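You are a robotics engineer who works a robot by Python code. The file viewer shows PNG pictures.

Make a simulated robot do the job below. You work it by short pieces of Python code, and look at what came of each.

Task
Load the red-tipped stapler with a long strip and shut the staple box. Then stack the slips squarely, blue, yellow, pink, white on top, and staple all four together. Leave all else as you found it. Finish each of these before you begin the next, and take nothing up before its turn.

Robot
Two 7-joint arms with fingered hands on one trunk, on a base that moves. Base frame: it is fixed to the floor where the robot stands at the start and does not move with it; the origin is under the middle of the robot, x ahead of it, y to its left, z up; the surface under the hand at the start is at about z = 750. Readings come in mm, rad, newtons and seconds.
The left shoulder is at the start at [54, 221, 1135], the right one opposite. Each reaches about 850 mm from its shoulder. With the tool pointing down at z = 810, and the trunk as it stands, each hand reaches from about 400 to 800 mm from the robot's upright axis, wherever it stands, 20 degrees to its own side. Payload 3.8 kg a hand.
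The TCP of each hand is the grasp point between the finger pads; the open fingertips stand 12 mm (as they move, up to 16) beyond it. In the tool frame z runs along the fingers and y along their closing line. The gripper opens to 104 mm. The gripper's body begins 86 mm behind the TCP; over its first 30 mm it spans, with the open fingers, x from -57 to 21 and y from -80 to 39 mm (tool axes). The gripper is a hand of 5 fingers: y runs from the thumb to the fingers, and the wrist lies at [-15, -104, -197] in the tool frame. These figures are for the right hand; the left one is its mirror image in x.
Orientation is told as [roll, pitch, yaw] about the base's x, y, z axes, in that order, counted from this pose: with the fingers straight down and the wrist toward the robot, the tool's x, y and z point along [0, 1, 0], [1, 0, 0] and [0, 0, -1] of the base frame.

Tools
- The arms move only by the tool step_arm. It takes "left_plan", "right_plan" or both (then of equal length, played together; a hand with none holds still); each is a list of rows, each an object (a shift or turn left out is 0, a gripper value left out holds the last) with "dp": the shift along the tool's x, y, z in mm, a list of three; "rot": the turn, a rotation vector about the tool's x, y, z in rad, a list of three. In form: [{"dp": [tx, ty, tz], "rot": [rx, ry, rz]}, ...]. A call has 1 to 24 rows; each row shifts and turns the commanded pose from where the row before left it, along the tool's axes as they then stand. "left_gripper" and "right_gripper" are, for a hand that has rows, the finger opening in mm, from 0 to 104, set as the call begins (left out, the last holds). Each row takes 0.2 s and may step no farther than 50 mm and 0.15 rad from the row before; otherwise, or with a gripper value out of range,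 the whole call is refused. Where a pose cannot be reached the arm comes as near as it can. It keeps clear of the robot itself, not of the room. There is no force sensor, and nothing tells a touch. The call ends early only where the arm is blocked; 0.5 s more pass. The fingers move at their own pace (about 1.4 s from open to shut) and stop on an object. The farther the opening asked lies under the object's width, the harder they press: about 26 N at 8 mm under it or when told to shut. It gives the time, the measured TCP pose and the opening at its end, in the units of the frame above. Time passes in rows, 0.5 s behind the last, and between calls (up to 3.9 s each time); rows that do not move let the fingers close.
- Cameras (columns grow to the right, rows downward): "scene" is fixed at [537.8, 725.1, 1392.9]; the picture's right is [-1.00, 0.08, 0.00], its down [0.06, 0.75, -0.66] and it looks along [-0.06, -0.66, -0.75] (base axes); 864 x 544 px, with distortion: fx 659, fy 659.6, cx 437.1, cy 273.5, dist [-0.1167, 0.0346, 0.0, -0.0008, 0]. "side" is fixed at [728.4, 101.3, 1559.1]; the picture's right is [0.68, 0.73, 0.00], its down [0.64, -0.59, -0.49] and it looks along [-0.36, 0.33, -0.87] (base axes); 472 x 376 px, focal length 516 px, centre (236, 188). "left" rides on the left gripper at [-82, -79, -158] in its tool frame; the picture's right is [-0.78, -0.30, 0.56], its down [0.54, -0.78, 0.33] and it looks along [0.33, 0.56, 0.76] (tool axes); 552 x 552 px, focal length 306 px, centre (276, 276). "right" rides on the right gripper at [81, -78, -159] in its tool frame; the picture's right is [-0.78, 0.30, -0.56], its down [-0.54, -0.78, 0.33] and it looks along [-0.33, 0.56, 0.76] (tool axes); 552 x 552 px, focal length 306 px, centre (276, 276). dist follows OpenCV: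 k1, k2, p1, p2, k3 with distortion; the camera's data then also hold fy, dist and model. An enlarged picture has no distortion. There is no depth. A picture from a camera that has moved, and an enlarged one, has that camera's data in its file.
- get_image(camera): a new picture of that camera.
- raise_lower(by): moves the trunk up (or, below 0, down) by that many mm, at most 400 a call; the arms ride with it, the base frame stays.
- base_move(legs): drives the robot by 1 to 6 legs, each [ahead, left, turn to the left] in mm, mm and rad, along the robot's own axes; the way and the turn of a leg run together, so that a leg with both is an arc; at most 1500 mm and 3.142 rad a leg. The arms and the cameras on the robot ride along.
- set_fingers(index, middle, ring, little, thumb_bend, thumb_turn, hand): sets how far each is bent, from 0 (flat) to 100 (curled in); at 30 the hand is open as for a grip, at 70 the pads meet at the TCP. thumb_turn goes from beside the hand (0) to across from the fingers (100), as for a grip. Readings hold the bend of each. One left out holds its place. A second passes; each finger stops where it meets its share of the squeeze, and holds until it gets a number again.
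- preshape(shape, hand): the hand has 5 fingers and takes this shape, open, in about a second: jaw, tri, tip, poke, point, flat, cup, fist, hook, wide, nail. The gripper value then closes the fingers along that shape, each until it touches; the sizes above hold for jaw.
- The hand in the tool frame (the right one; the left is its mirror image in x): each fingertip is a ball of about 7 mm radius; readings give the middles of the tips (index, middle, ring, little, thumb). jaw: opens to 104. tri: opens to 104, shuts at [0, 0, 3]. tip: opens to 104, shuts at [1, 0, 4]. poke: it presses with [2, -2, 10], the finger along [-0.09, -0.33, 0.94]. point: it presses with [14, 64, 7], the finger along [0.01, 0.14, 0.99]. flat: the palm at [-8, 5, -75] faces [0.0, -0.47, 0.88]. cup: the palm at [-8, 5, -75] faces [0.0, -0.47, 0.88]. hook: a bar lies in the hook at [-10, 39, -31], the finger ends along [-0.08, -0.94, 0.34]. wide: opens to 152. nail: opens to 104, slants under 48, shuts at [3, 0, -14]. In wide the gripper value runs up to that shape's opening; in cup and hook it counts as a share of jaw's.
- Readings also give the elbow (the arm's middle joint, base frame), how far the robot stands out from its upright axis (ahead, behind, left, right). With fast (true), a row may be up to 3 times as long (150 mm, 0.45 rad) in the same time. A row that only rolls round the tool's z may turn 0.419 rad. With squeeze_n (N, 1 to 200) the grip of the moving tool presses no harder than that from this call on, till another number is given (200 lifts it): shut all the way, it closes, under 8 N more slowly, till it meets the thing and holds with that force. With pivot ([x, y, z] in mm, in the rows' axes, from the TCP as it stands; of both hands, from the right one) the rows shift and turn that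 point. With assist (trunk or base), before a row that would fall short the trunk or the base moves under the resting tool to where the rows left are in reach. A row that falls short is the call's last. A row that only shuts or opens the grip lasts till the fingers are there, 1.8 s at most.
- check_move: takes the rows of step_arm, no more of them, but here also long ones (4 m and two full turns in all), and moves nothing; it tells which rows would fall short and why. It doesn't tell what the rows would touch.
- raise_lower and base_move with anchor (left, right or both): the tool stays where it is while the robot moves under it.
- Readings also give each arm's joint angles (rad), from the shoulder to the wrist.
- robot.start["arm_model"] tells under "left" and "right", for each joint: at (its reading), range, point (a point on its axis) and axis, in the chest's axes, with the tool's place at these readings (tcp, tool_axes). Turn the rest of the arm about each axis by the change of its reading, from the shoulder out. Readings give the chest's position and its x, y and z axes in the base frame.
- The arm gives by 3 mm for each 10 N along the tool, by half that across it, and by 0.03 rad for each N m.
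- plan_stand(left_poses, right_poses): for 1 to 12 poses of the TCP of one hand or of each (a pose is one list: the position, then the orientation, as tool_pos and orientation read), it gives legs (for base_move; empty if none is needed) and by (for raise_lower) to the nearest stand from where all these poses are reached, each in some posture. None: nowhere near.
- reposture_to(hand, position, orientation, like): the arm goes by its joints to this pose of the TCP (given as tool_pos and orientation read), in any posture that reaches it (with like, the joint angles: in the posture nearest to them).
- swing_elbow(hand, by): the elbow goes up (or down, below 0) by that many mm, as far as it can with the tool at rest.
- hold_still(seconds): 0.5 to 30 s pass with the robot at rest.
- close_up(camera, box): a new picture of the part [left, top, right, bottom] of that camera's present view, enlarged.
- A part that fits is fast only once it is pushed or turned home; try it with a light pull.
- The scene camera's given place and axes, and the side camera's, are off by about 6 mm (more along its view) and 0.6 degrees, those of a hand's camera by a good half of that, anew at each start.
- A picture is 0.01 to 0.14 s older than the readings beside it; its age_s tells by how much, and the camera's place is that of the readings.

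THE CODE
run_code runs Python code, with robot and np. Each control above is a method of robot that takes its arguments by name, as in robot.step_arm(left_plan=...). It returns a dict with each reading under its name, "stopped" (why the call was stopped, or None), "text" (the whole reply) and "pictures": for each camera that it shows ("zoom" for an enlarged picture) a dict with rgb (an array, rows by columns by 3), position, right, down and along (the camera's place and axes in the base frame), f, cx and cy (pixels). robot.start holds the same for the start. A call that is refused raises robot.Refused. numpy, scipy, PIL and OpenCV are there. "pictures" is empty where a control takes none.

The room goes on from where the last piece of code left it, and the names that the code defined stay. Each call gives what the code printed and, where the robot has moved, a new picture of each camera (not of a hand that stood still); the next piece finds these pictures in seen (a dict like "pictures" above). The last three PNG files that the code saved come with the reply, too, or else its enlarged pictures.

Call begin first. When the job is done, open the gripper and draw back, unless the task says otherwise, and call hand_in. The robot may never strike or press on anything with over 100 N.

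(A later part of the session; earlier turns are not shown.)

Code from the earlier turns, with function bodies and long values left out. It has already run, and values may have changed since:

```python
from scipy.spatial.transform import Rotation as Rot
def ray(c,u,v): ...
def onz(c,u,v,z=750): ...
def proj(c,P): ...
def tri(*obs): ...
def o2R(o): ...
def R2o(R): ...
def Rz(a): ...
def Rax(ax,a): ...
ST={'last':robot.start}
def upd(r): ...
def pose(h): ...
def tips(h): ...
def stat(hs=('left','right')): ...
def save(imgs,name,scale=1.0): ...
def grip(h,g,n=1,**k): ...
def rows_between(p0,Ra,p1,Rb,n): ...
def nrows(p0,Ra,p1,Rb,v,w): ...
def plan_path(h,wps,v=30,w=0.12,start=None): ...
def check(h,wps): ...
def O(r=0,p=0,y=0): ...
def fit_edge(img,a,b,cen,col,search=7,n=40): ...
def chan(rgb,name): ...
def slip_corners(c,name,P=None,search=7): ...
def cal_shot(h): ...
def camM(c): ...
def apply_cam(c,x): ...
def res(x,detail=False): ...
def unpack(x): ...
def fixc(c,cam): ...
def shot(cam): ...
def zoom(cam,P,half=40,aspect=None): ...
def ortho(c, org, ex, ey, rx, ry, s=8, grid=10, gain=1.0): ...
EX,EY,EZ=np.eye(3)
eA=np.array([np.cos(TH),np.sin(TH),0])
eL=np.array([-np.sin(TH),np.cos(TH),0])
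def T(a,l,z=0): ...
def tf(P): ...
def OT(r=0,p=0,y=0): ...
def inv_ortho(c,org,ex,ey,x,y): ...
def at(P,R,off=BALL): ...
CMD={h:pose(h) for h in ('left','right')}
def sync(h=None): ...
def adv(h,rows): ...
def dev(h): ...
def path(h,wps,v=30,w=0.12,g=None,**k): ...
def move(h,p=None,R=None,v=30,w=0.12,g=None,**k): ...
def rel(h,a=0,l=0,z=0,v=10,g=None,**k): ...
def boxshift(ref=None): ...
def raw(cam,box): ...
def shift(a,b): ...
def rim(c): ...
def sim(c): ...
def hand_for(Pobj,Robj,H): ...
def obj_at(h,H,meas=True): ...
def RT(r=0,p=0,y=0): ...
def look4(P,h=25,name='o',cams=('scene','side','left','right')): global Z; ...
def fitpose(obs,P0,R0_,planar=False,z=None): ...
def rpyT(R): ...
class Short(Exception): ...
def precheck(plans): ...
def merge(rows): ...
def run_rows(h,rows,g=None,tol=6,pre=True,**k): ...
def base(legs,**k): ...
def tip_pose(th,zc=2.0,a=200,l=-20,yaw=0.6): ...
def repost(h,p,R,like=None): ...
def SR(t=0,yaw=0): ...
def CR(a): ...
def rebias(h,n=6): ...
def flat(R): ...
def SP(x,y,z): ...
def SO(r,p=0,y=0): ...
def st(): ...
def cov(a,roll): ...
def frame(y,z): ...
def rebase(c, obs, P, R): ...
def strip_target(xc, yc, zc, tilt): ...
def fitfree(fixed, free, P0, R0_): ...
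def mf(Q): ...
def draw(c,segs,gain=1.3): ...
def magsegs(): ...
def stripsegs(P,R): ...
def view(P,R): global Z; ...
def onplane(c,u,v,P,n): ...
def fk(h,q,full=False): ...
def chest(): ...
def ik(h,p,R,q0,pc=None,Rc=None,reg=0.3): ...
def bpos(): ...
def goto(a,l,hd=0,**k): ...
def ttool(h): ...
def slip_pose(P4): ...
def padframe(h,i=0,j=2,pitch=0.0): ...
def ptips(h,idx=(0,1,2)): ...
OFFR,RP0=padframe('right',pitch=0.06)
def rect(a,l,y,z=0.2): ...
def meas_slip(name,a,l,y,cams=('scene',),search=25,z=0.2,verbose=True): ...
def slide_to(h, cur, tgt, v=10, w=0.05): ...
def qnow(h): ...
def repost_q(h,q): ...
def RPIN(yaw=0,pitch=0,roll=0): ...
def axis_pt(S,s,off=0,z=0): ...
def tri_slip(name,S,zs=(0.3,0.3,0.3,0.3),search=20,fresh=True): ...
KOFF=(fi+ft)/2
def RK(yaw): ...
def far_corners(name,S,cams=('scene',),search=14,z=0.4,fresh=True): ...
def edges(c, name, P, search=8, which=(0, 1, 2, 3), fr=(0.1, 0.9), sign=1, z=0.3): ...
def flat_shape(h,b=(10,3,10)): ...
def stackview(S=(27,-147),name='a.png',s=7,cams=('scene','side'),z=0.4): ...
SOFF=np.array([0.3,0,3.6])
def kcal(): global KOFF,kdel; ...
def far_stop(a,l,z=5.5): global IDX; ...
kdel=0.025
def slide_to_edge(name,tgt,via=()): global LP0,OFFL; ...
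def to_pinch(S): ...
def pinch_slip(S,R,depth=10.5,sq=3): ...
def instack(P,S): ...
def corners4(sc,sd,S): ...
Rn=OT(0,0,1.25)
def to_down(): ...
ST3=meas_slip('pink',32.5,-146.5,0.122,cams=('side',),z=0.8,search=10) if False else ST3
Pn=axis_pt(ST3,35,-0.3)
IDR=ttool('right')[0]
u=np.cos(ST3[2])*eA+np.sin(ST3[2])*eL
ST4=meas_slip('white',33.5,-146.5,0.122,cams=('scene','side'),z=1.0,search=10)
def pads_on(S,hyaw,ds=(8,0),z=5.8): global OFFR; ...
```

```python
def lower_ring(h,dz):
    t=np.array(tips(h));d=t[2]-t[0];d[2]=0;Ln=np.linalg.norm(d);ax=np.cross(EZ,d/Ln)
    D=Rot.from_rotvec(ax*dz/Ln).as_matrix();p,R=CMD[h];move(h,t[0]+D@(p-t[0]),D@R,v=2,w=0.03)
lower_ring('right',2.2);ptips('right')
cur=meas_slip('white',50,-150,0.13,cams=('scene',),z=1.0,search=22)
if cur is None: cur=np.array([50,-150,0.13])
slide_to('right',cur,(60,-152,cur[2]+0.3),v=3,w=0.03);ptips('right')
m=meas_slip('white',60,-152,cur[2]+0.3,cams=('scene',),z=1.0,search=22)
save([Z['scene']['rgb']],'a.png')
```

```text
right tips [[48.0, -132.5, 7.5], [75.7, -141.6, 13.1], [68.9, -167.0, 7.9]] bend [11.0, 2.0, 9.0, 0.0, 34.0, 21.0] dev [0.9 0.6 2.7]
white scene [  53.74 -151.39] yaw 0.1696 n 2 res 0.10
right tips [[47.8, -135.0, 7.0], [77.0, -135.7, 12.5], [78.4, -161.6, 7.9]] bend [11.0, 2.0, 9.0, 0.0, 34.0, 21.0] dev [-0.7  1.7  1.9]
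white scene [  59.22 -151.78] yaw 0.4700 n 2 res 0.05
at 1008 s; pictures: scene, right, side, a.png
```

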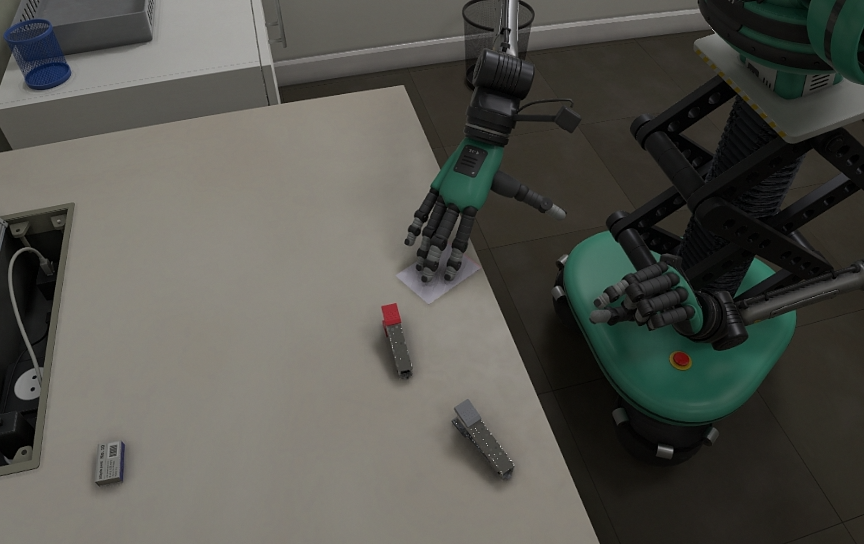

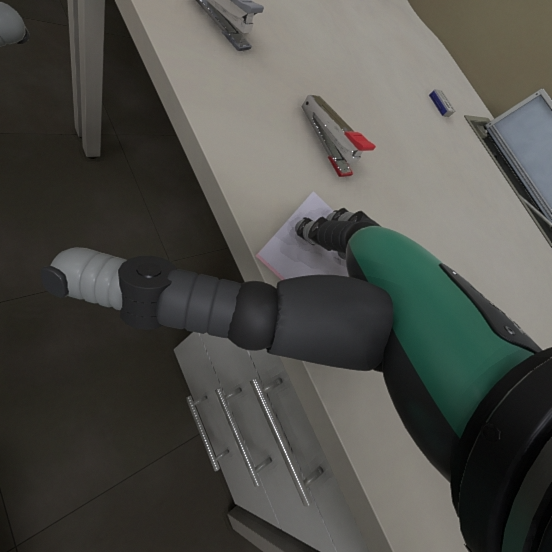

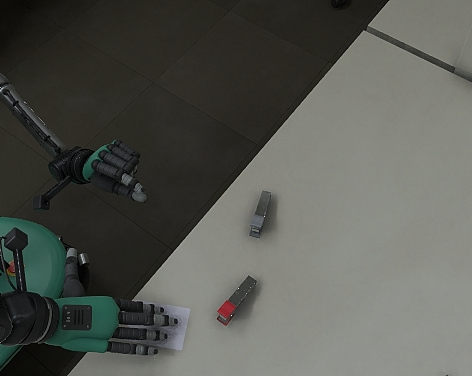

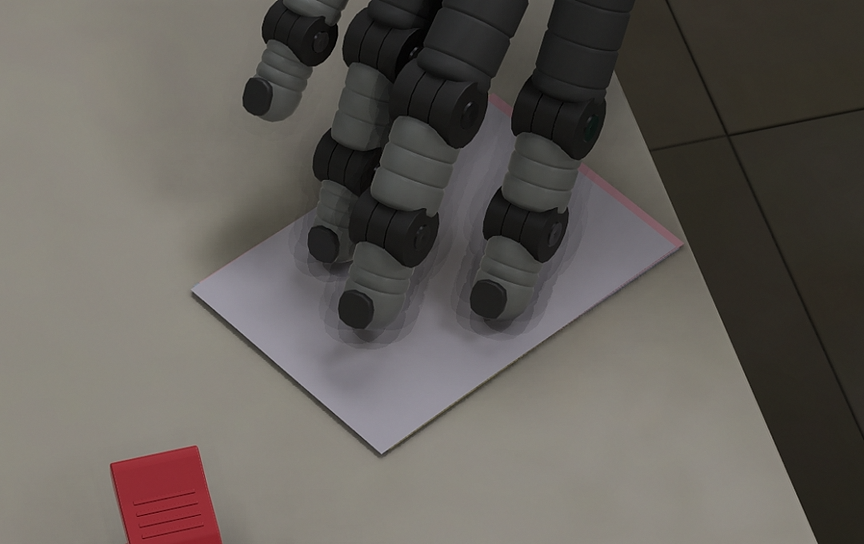

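```python
slide_to('right',m,(55,-155,np.pi/2),v=6,w=0.05);ptips('right')
rel('right',z=10,v=2.5);rel('right',z=70,v=15)
move('right',CMD['right'][0]-90*eL-40*eA,Rz(-0.8)@CMD['right'][1],v=25,w=0.1)
cur=meas_slip('white',53,-155,np.pi/2,cams=('scene','side'),z=1.0,search=25)
def stackview2(S,name='a.png',s=6,z=0.6,cams=('scene','side')):
    ims=[]
    for cam in cams:
        Z[cam]=zoom(cam,T(S[0],S[1],0),52 if cam=='scene' else 66,None if cam=='scene' else 1.0)
        ims.append(ortho(Z[cam],T(0,0,z),-eL,eA,(-S[1]-57,-S[1]+57),(S[0]-45,S[0]+45),s=s,gain=1.25))
    save(ims,name)
stackview2((53,-155))
```

```text
Traceback (most recent call last):
  File "code18", line 26, in move
    def move(h,p=None,R=None,v=30,w=0.12,g=None,**k): return path(h,[(p,R)],v,w,g,**k)
                                                             ~~~~^^^^^^^^^^^^^^^^^^^^^
  File "code18", line 22, in path
    r=run_rows(h,plan_path(h,wps,v,w,CMD[h]),g,**k)
  File "code36", line 19, in run_rows
    if pre: precheck({h:rows})
            ~~~~~~~~^^^^^^^^^^
  File "code36", line 10, in precheck
    if 'every row is in reach' not in t: raise Short(t[:420])
                                         ^^^^^^^^^^^^^^^^^^^^
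Short: right hand would fall short: row 18, 19, 20, 21, 22, 23 (row 18: the arm is stretched; short by 4.0 mm and 0.052 rad; the last pose is in reach with the trunk moved by -100.0 mm; with assist the robot looks for a place from which the rows are in reach)
right fingertips at the last pose, as now bent (base frame): [[465.0, 147.0, 755.0], [474.0, 175.0, 760.0], [499.0, 169.0, 755.0], [528.0, 169.0, 776.0], [440.0, -3.0,
at 1008 s; pictures: scene, side
```

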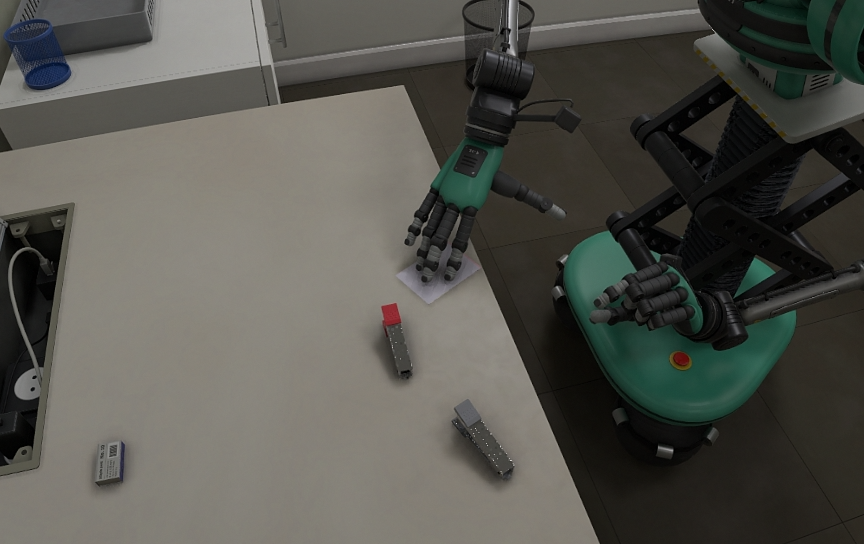

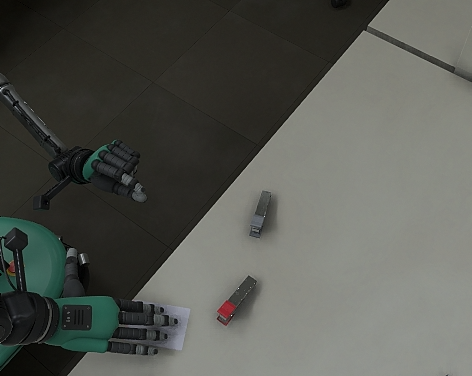

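```python
slide_to('right',m,(58,-155,1.12),v=6,w=0.05);ptips('right')
rel('right',z=10,v=2.5);rel('right',z=70,v=15)
move('right',T(-50,-260,90),OT(0,0,0.2),v=25,w=0.1)
cur=meas_slip('white',56,-155,1.12,cams=('scene','side'),z=1.0,search=25)
def stackview2(S,name='a.png',s=6,z=0.6,cams=('scene','side'),h=45):
    ims=[]
    for cam in cams:
        Z[cam]=zoom(cam,T(S[0],S[1],0),55 if cam=='scene' else 66,None if cam=='scene' else 1.0)
        ims.append(ortho(Z[cam],T(0,0,z),-eL,eA,(-S[1]-57,-S[1]+57),(S[0]-h,S[0]+h),s=s,gain=1.25))
    save(ims,name)
stackview2((56,-155),h=57)
```

```text
right tips [[39.9, -148.2, 7.2], [63.6, -131.1, 12.7], [80.3, -150.8, 8.1]] bend [11.0, 2.0, 9.0, 0.0, 34.0, 21.0] dev [-0.3  1.2  2.2]
white scene [  58.76 -155.67] yaw 1.1218 n 4 res 0.20
white side [  59.11 -155.92] yaw 1.1186 n 4 res 0.69
at 1016 s; pictures: scene, right, side, a.png
```

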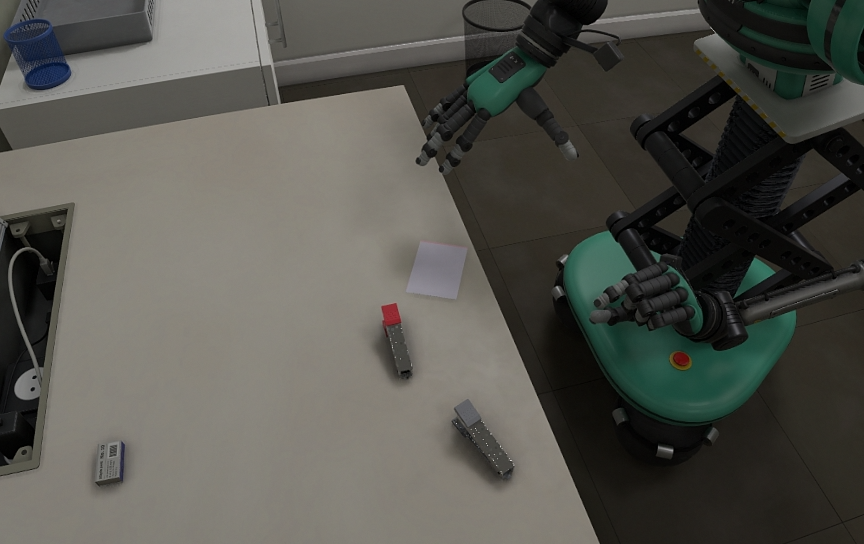

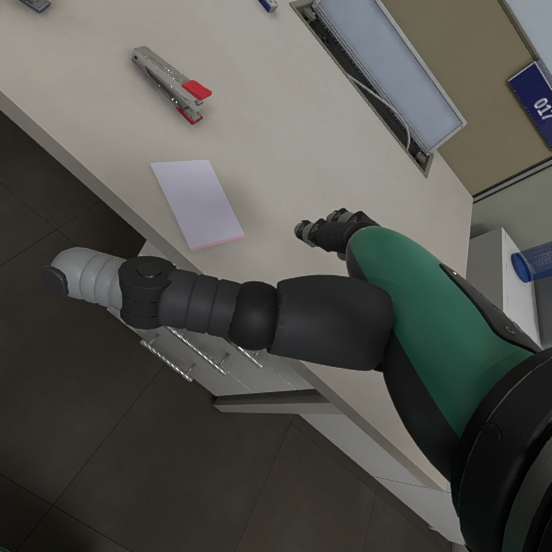

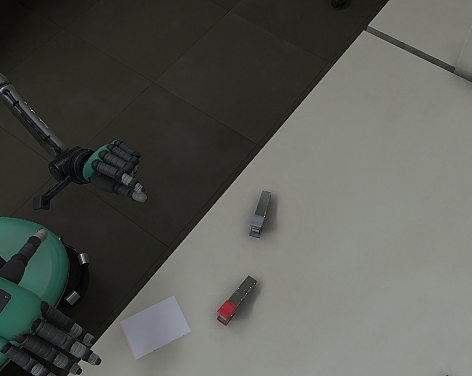

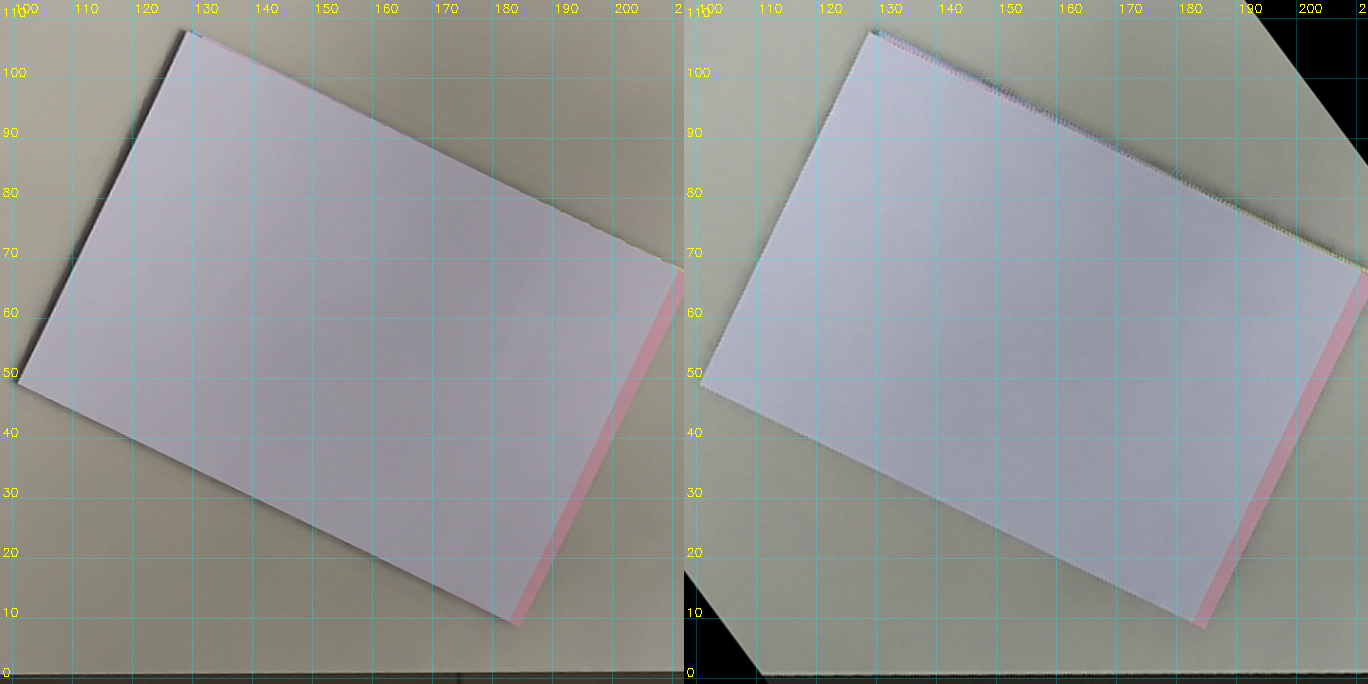

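```python
rel('left',l=70,a=-10,v=25)
pads_on(cur,-0.3,ds=(9,-4.4),z=6.5)
t=np.array(tips('right'));dz=t[2][2]-t[0][2];print('ring above index',dz)
if dz>0.7: lower_ring('right',dz+0.3);ptips('right')
slide_to('right',cur,(45,-155,np.pi/2),v=4,w=0.04);ptips('right')
m=meas_slip('white',45,-155,np.pi/2,cams=('scene',),z=1.0,search=25)
save([Z['scene']['rgb']],'a.png')
```

```text
rebias right [-0.72  0.29 -0.22]
right tips [[72.5, -139.9, 13.7], [88.6, -165.6, 18.4], [66.3, -180.5, 12.6]] bend [12.0, 2.0, 10.0, 0.0, 34.0, 21.0] dev [0.  0.4 0.9]
right tips [[72.1, -140.4, 9.9], [87.5, -166.5, 15.3], [65.2, -181.4, 9.5]] bend [12.0, 2.0, 10.0, 0.0, 34.0, 21.0] dev [-1.1 -0.5  1.3]
right tips [[73.6, -142.0, 7.7], [89.7, -167.6, 13.7], [67.5, -182.6, 7.9]] bend [13.0, 2.0, 10.0, 0.0, 34.0, 21.0] dev [ 1.1 -1.8  1.3]
ring above index 0.13307964822035956
right tips [[51.5, -135.7, 6.5], [77.0, -152.0, 11.6], [63.5, -175.1, 5.6]] bend [12.0, 2.0, 10.0, 0.0, 34.0, 21.0] dev [ 0.9 -0.9 -1.2]
at 1028 s; pictures: scene, right, left, side, a.png
```

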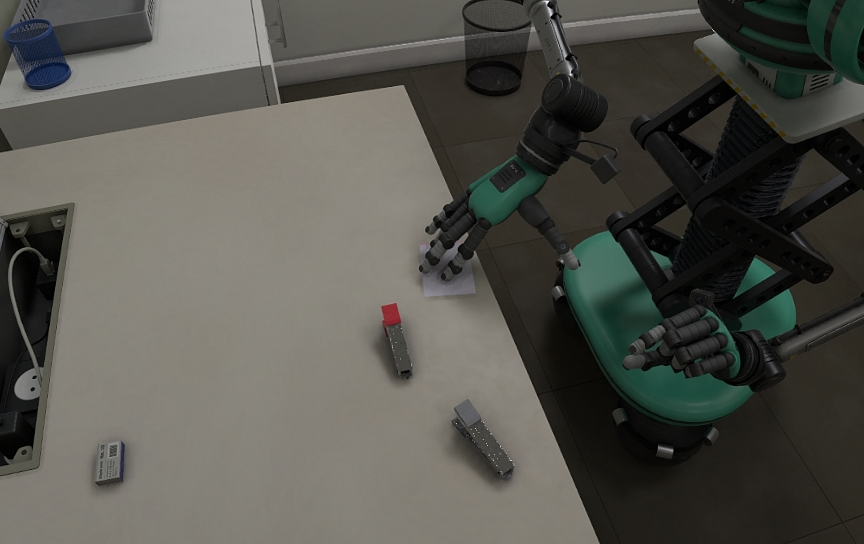

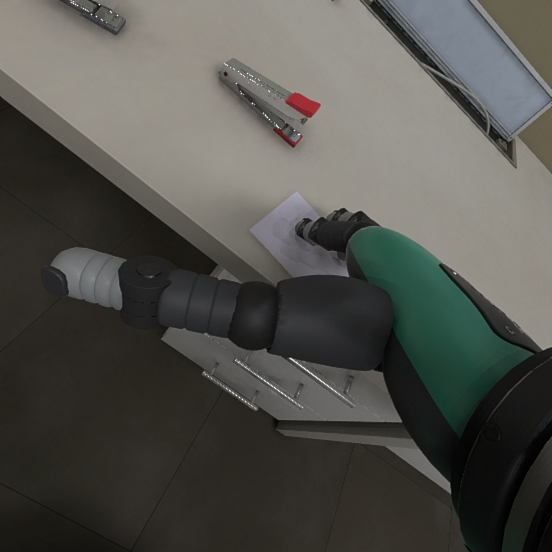

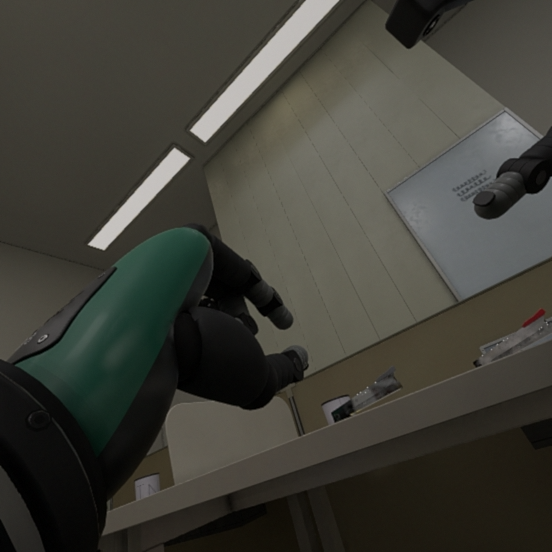

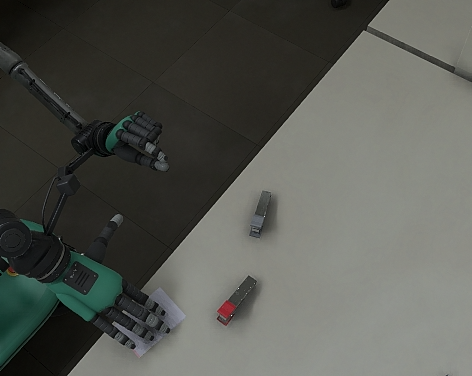

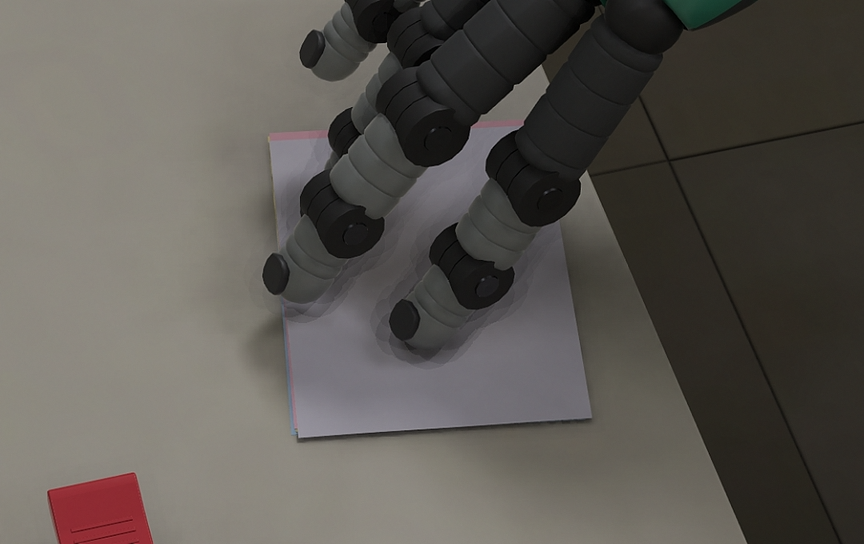

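```python
c=Z['scene'];A_,B_,C_=[tf(onz(c,u,v,751))[:2] for u,v in [(298,437),(592,418),(271,141)]]
cen=(B_+C_)/2;yw=np.arctan2(*(A_-C_)[::-1]);print(cen,yw)
m=np.array([cen[0],cen[1],yw])
slide_to('right',m,(32,-155,np.pi/2),v=3,w=0.03);ptips('right')
m=meas_slip('white',32,-155,np.pi/2,cams=('scene',),z=1.0,search=25)
save([Z['scene']['rgb']],'a.png')
```

```text
[  46.42 -154.05] 1.390996708521107
right tips [[33.7, -136.6, 7.1], [61.7, -147.5, 12.8], [52.5, -172.6, 6.8]] bend [13.0, 2.0, 10.0, 0.0, 34.0, 21.0] dev [ 1.  -0.4 -0.4]
white scene [  32.68 -155.52] yaw 1.5960 n 2 res 0.79
at 1030 s; pictures: scene, right, side, a.png
```

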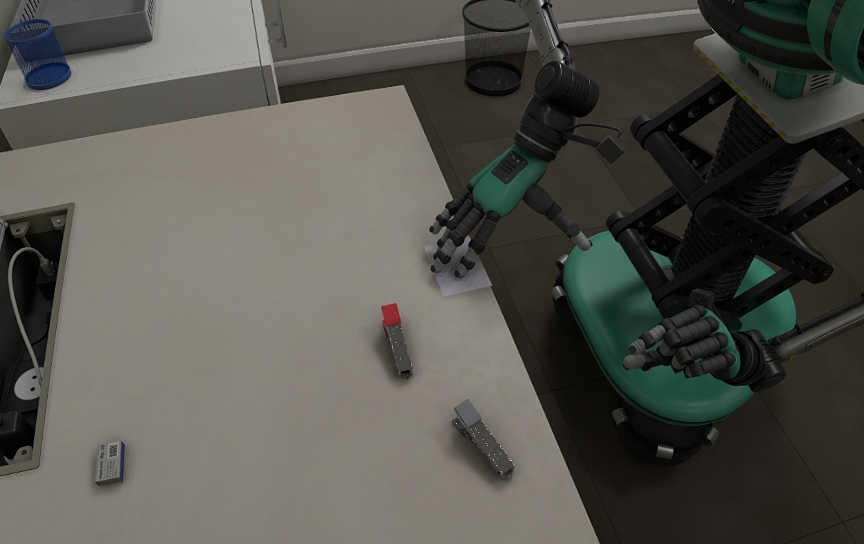

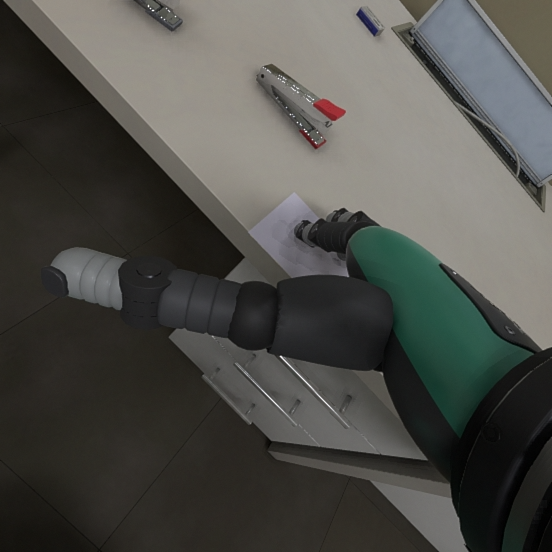

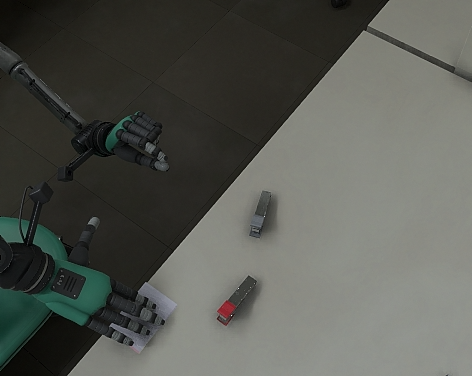

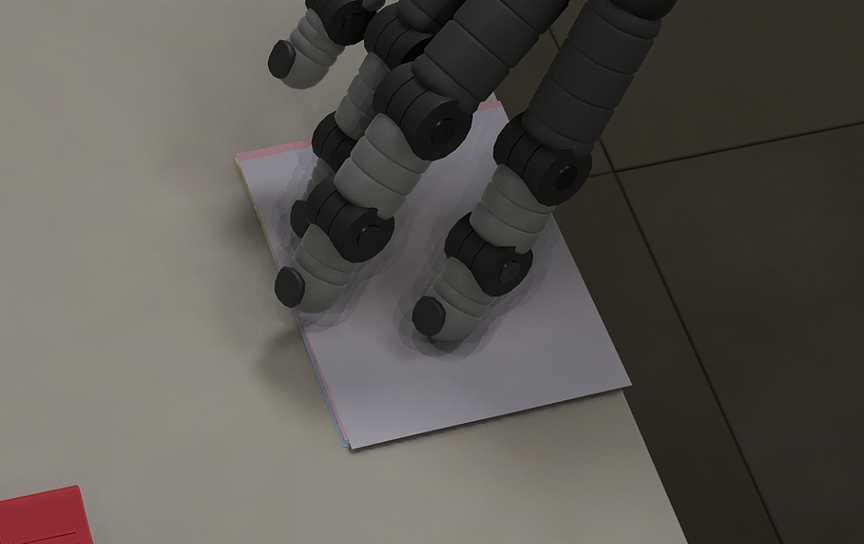

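```python
c=Z['scene'];A_,B_,C_=[tf(onz(c,u,v,751))[:2] for u,v in [(351,448),(632,385),(240,161)]]
cen=(B_+C_)/2;yw=np.arctan2(*(A_-C_)[::-1]);print(cen,yw)
m=np.array([cen[0],cen[1],yw])
slide_to('right',m,(14,-155,np.pi/2),v=4,w=0.03);ptips('right')
rel('right',a=1.0,z=2.5,v=1.5);rel('right',z=8,v=2.5);rel('right',z=70,v=15)
move('right',T(-60,-300,100),OT(0,0,0.8),v=25,w=0.1)
cur=meas_slip('white',14,-155,np.pi/2,cams=('scene','side'),z=1.0,search=25)
stackview2((15,-155))
```

```text
[  31.81 -155.46] 1.5925255146506123
right tips [[16.1, -135.3, 7.2], [43.9, -146.6, 12.9], [34.3, -171.6, 6.8]] bend [13.0, 2.0, 10.0, 0.0, 34.0, 21.0] dev [ 1.   0.1 -0.2]
white scene [  15.17 -154.85] yaw 1.5798 n 4 res 0.80
white side [  14.98 -154.79] yaw 1.5801 n 4 res 0.88
at 1037 s; pictures: scene, right, side, a.png
```

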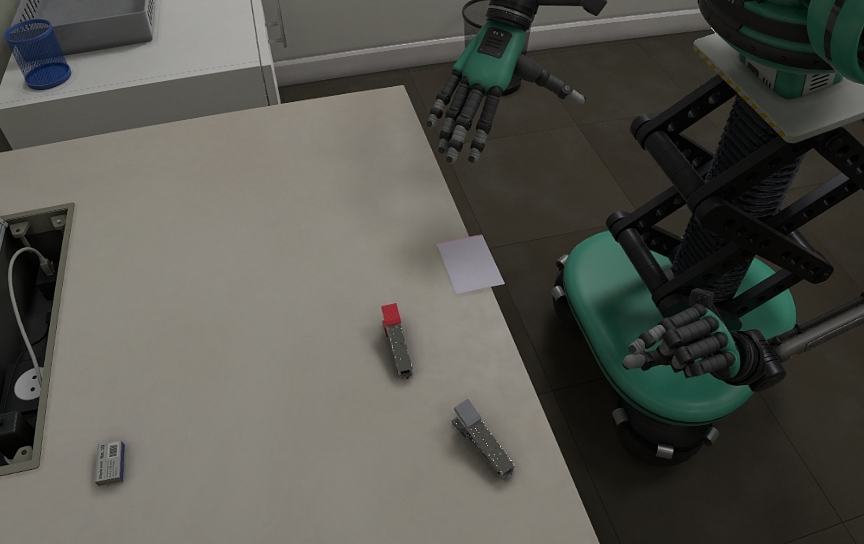

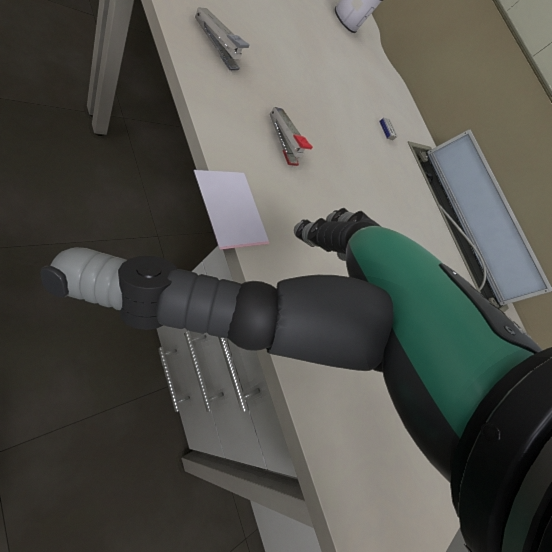

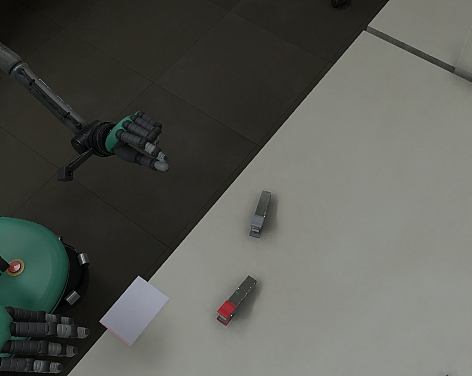

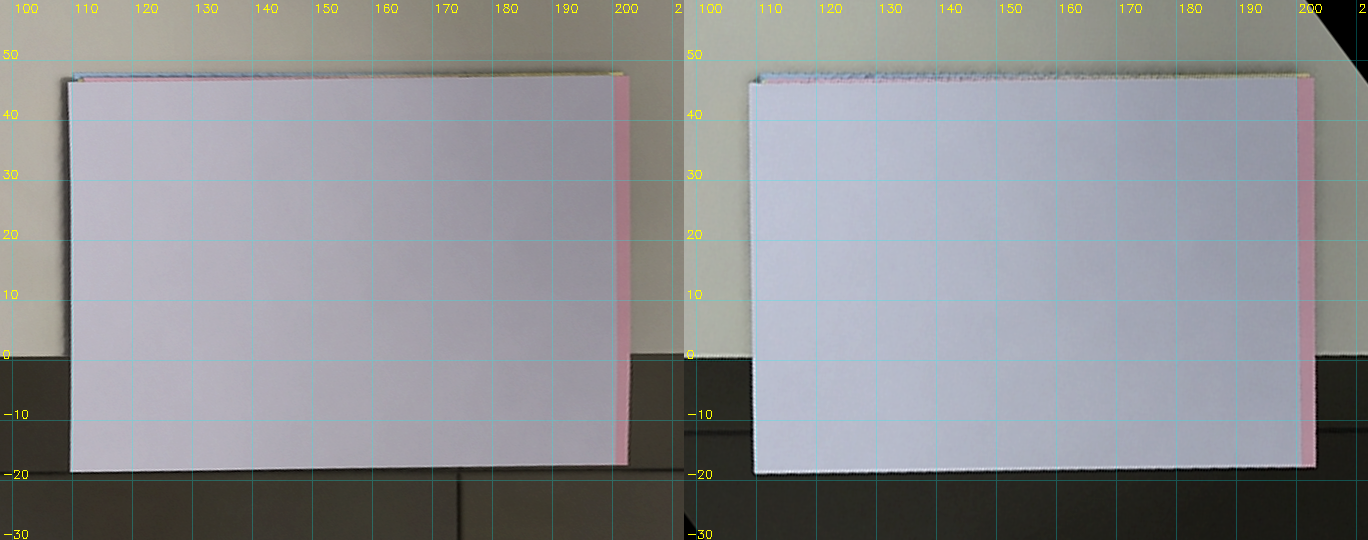

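```python
run_rows('right',[{'dp':[0,0,0]}],squeeze_n=20)
upd(robot.preshape(shape='tip',hand='right'));grip('right',104,6,squeeze_n=20)
Rs=OT(0,0,np.pi/2+0.01)
path('right',[(at(T(-50,-170,70),Rs,SOFF),Rs),(at(T(-45,-156.7,-0.3),Rs,SOFF),Rs)],v=20,w=0.1)
print(ST['last']['right_finger_gap'],ttool('right')[[0,4]].round(1).tolist())
grip('right',90.5,6,squeeze_n=2);print(ST['last']['right_finger_gap'],ttool('right')[[0,4]].round(1).tolist())
tq=ttool('right')
grip('right',104,4,squeeze_n=10);print(ST['last']['right_finger_gap'],ttool('right')[[0,4]].round(1).tolist())
rebias('right',4)
```

```text
97.7 [[0.1, 57.3, 2.1], [0.3, -59.6, 2.0]]
90.4 [[-0.5, 51.2, 3.7], [0.5, -53.0, 3.0]]
91.6 [[-0.4, 57.8, 2.3], [-0.1, -59.8, 0.8]]
rebias right [ 0.72 -0.26  0.55]
at 1054 s; pictures: scene, right, side
```

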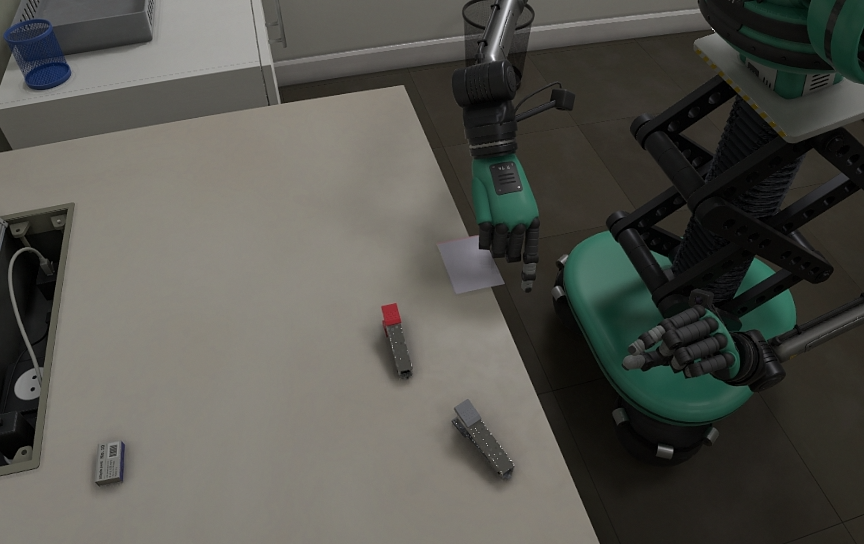

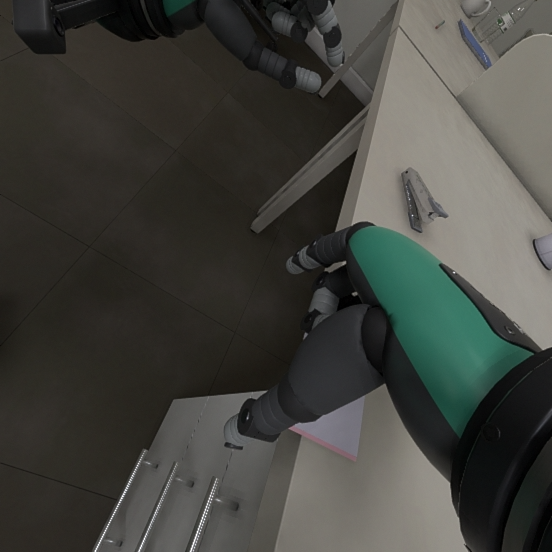

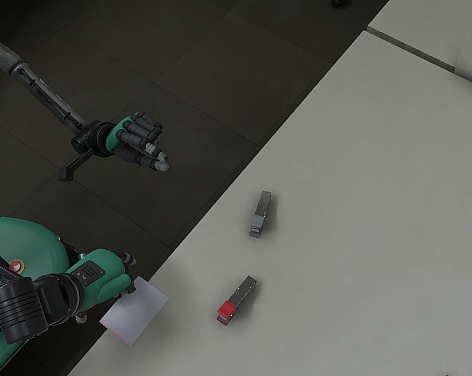

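```python
SOFF=np.array([0,-0.4,3.2])
move('right',at(T(-28,-156.2,0.3),Rs,SOFF),Rs,v=5)
move('right',at(T(-9.8,-156.2,0.3),Rs,SOFF),Rs,v=2.5);ptips('right',(0,4))
grip('right',92.0,6,squeeze_n=2);ptips('right',(0,4));print(ST['last']['right_finger_gap'])
look4(T(15,-155,0),62,'o',cams=('scene','right'))
```

```text
right tips [[-8.7, -97.4, 2.8], [-8.2, -214.9, 4.5]] bend [31.0, 93.0, 95.0, 96.0, 34.0, 97.0] dev [1.1 0.7 1.7]
right tips [[-9.1, -105.1, -0.3], [-7.9, -205.9, 0.9]] bend [36.0, 95.0, 97.0, 98.0, 36.0, 98.0] dev [1.3 0.7 1.3]
89.6
at 1061 s; pictures: scene, right, side, o1.png
```

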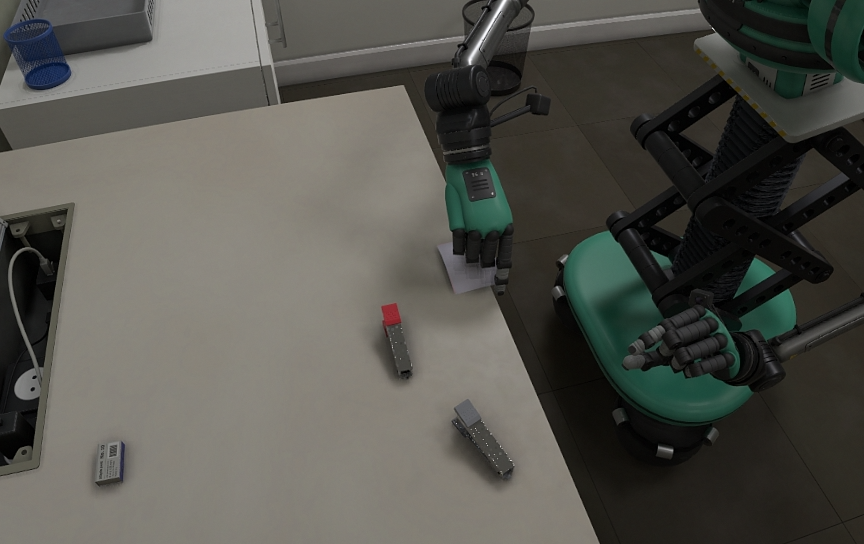

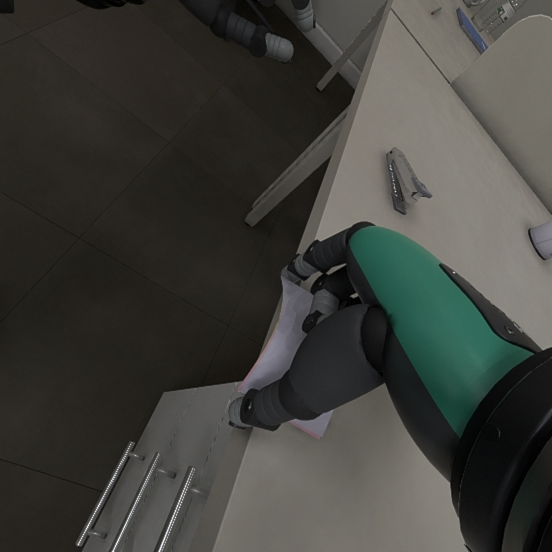

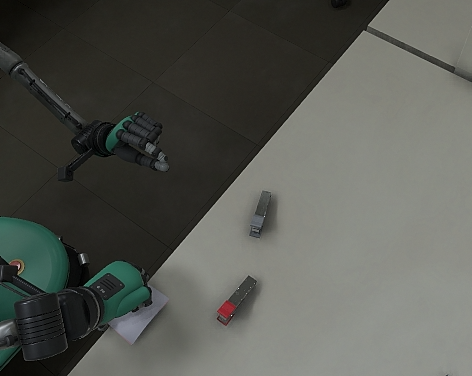

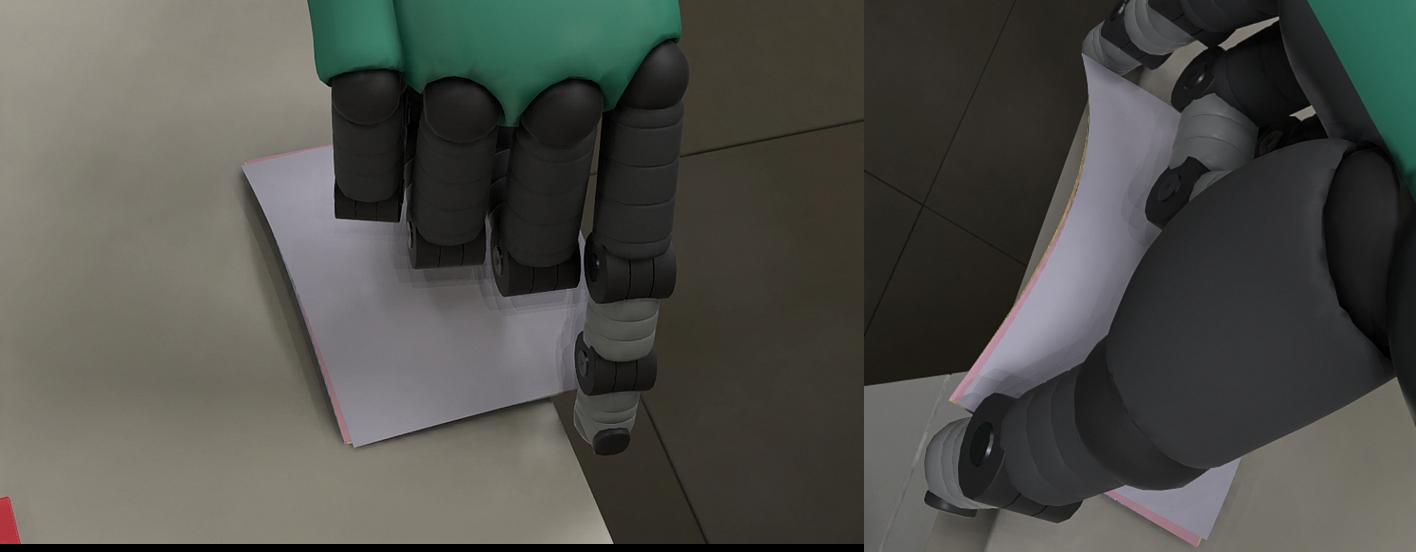

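```python
grip('right',104,6,squeeze_n=2);ptips('right',(0,4))
rel('right',a=-35,v=5);rel('right',z=90,l=-130,v=25)
stackview2((15,-155))
```

```text
right tips [[-8.2, -96.7, 3.1], [-7.6, -213.8, 2.4]] bend [30.0, 93.0, 95.0, 96.0, 34.0, 97.0] dev [1.3 0.7 1.3]
at 1071 s; pictures: scene, right, side, a.png
```

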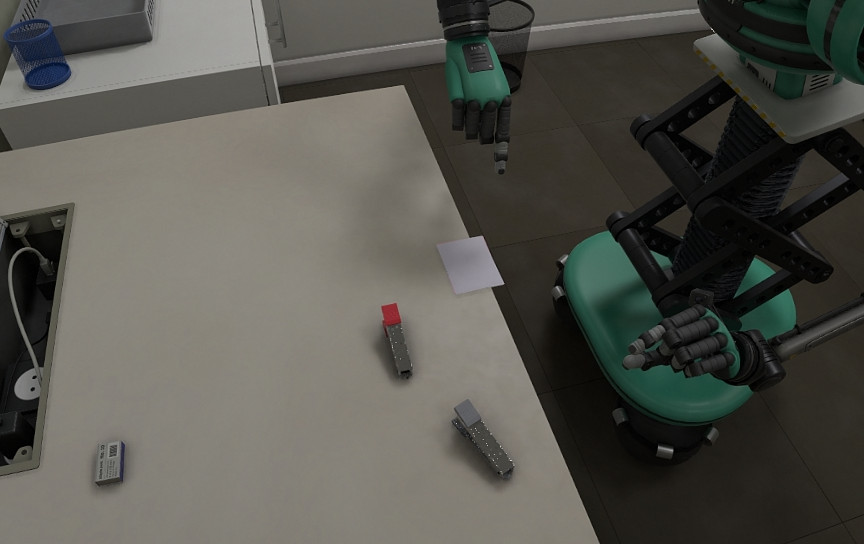

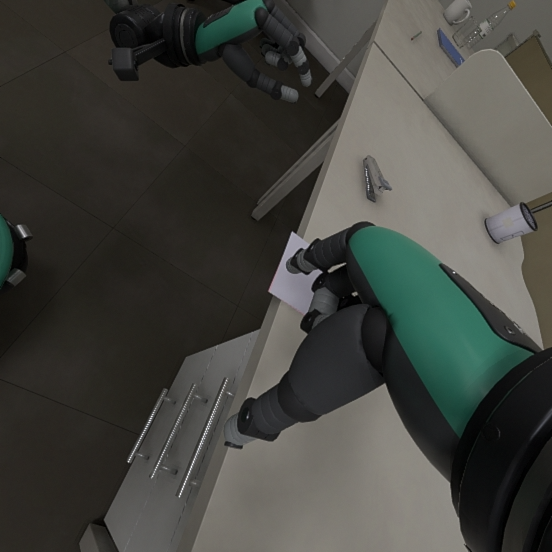

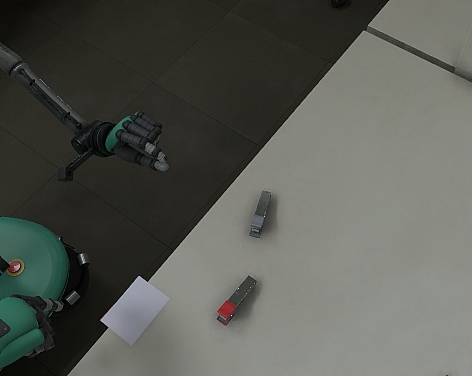

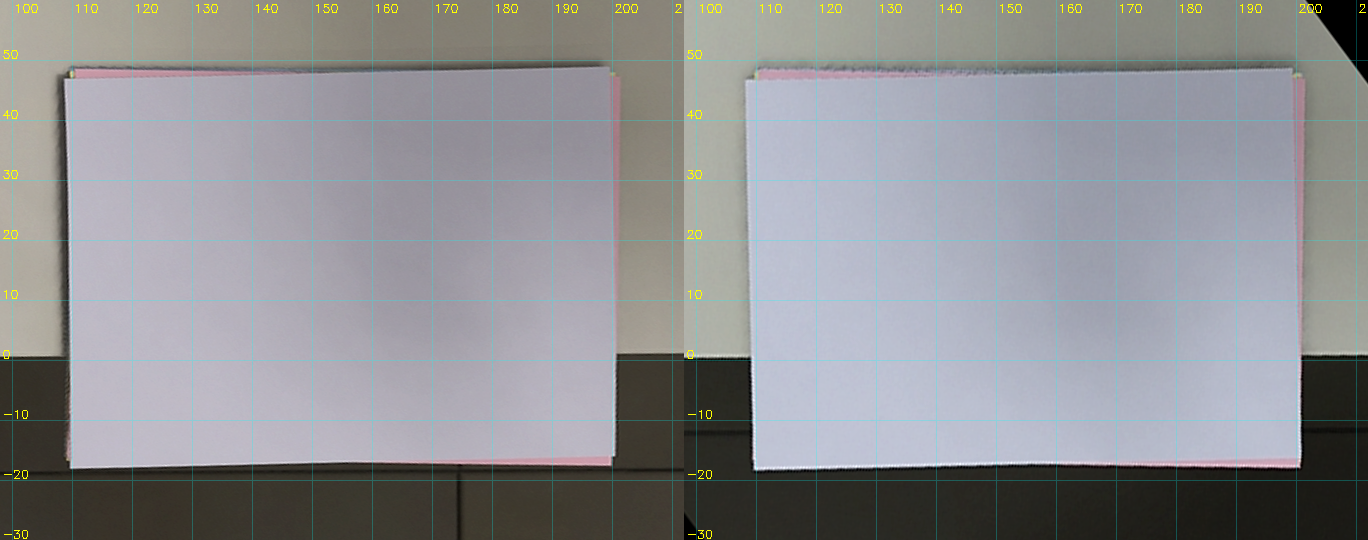

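```python
to_down()
goto(-505,-290)
path('left',[(T(20,0,130),OT(0,0,-1.2))],v=25,w=0.1)
flat_shape('left',(16,0,0));stat()
grip('right',56,6,squeeze_n=10);kcal();kdel_raw=kdel+0.037;print(ttool('right')[[0,4]].round(1).tolist())
```

```text
left [388.0, 193.3, 885.1] [-0.002, 0.007, -0.068] gap 14.8 tip [65.0, 93.0, 95.0, 96.0, 65.0, 100.0] q [0.684, 0.576, -0.087, 2.08, 0.705, -1.735, 0.168] elb [44.0, 264.4, 867.6]
base [-90.0, -137.2, 0.187] chest [-54.3, -136.2, 1081.8] t 1079.2
base at [-508.67 -294.9     0.  ]
left off by [-3.12  0.59  2.5 ] [ 2.59 -1.13  4.3 ]
[[-8.9, 77.8, -8.1], [10.9, 105.8, -19.8], [33.0, 96.6, -24.0], [55.0, 75.0, -35.1], [-100.0, -44.4, -55.7]] [16.0, 0.0, 0.0, 0.0, 29.0, 20.0]
left [416.1, 299.3, 882.1] [0.002, 0.002, -1.014] gap 145.3 fingers [16.0, 0.0, 0.0, 0.0, 29.0, 20.0] q [0.824, 0.771, -0.103, 1.663, 1.408, -1.754, -0.819] elb [90.1, 366.8, 914.3]
right [453.7, 62.6, 844.1] [0.002, 0.004, 1.762] gap 98.7 tip [30.0, 93.0, 95.0, 96.0, 34.0, 97.0] q [1.628, 0.445, -1.44, 1.518, 1.756, -1.066, -0.599] elb [352.5, -339.6, 1030.6]
base [-47.9, -86.7, 0.185] chest [-11.5, -80.1, 1082.0] t 1088.5
k [-7.3 -0.6  3.5] -0.019
[[0.6, 35.0, 5.2], [0.0, -36.1, 2.3]]
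at 1091 s; pictures: scene, right, left, side
```

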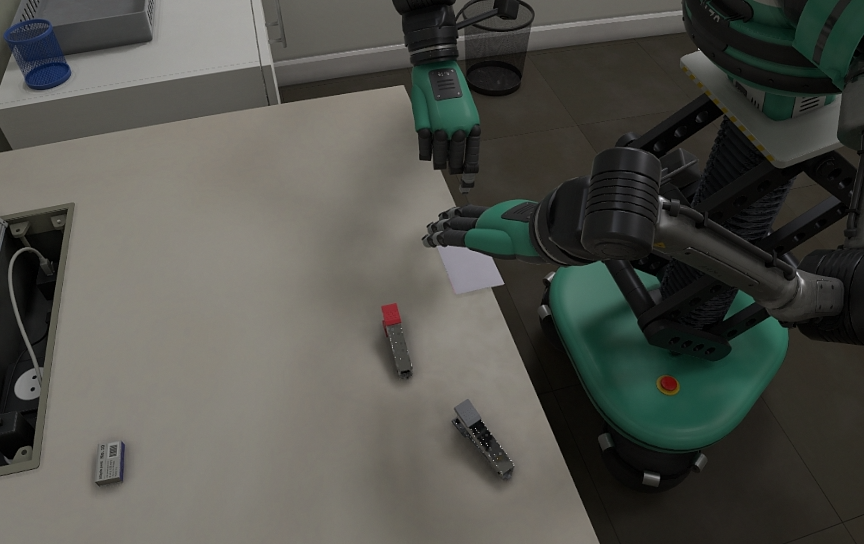

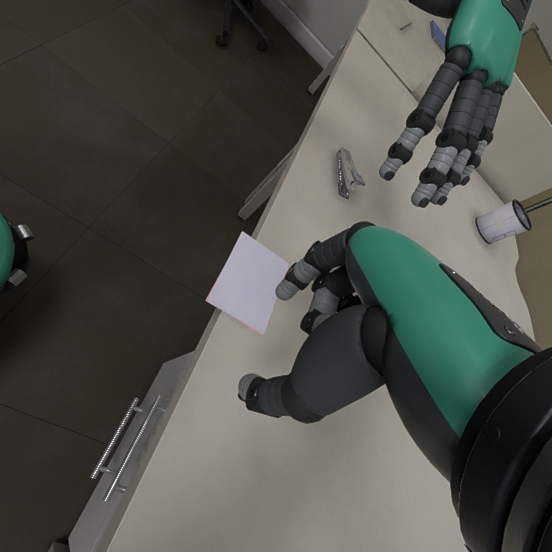

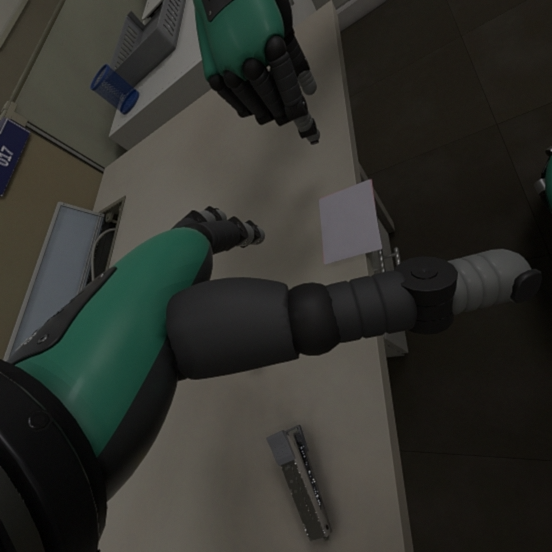

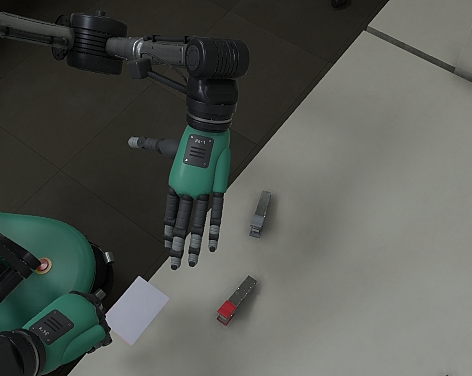

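```python
kdel=0.017
Rk=RK(0.0)
path('right',[(at(T(-50,-200,70),Rk,KOFF),Rk),(at(T(-40,-155,50),Rk,KOFF),Rk),(at(T(-32,-155,-2),Rk,KOFF),Rk)],v=20,w=0.1)
rebias('right',6)
Rf=OT(0,0,-1.6);IDX=ttool('left')[0]
far_stop(51.6,-155,z=5.8)
move('right',at(T(-20,-155,-3),Rk,KOFF),Rk,v=3);ptips('right',(0,4))
move('right',at(T(-17.0,-155,-3),Rk,KOFF),Rk,v=1);ptips('right',(0,4))
look4(T(15,-155,0),58,'o',cams=('side','left'))
```

```text
rebias right [-0.73  0.01  1.2 ]
rebias left [-1.45  0.92  1.75]
left tips [[52.8, -154.0, 6.4], [71.4, -182.5, 19.2]] bend [15.0, 0.0, 0.0, 0.0, 34.0, 20.0] dev [0.5 0.9 1.1]
right tips [[-28.3, -119.4, -4.5], [-29.0, -190.5, -1.8]] bend [48.0, 93.0, 95.0, 96.0, 49.0, 100.0] dev [-1.1 -0.1  0.1]
right tips [[-24.7, -118.1, -4.5], [-25.3, -189.2, -1.8]] bend [48.0, 93.0, 95.0, 96.0, 49.0, 100.0] dev [-0.4  1.2  0.1]
at 1108 s; pictures: scene, right, left, side, o1.png
```

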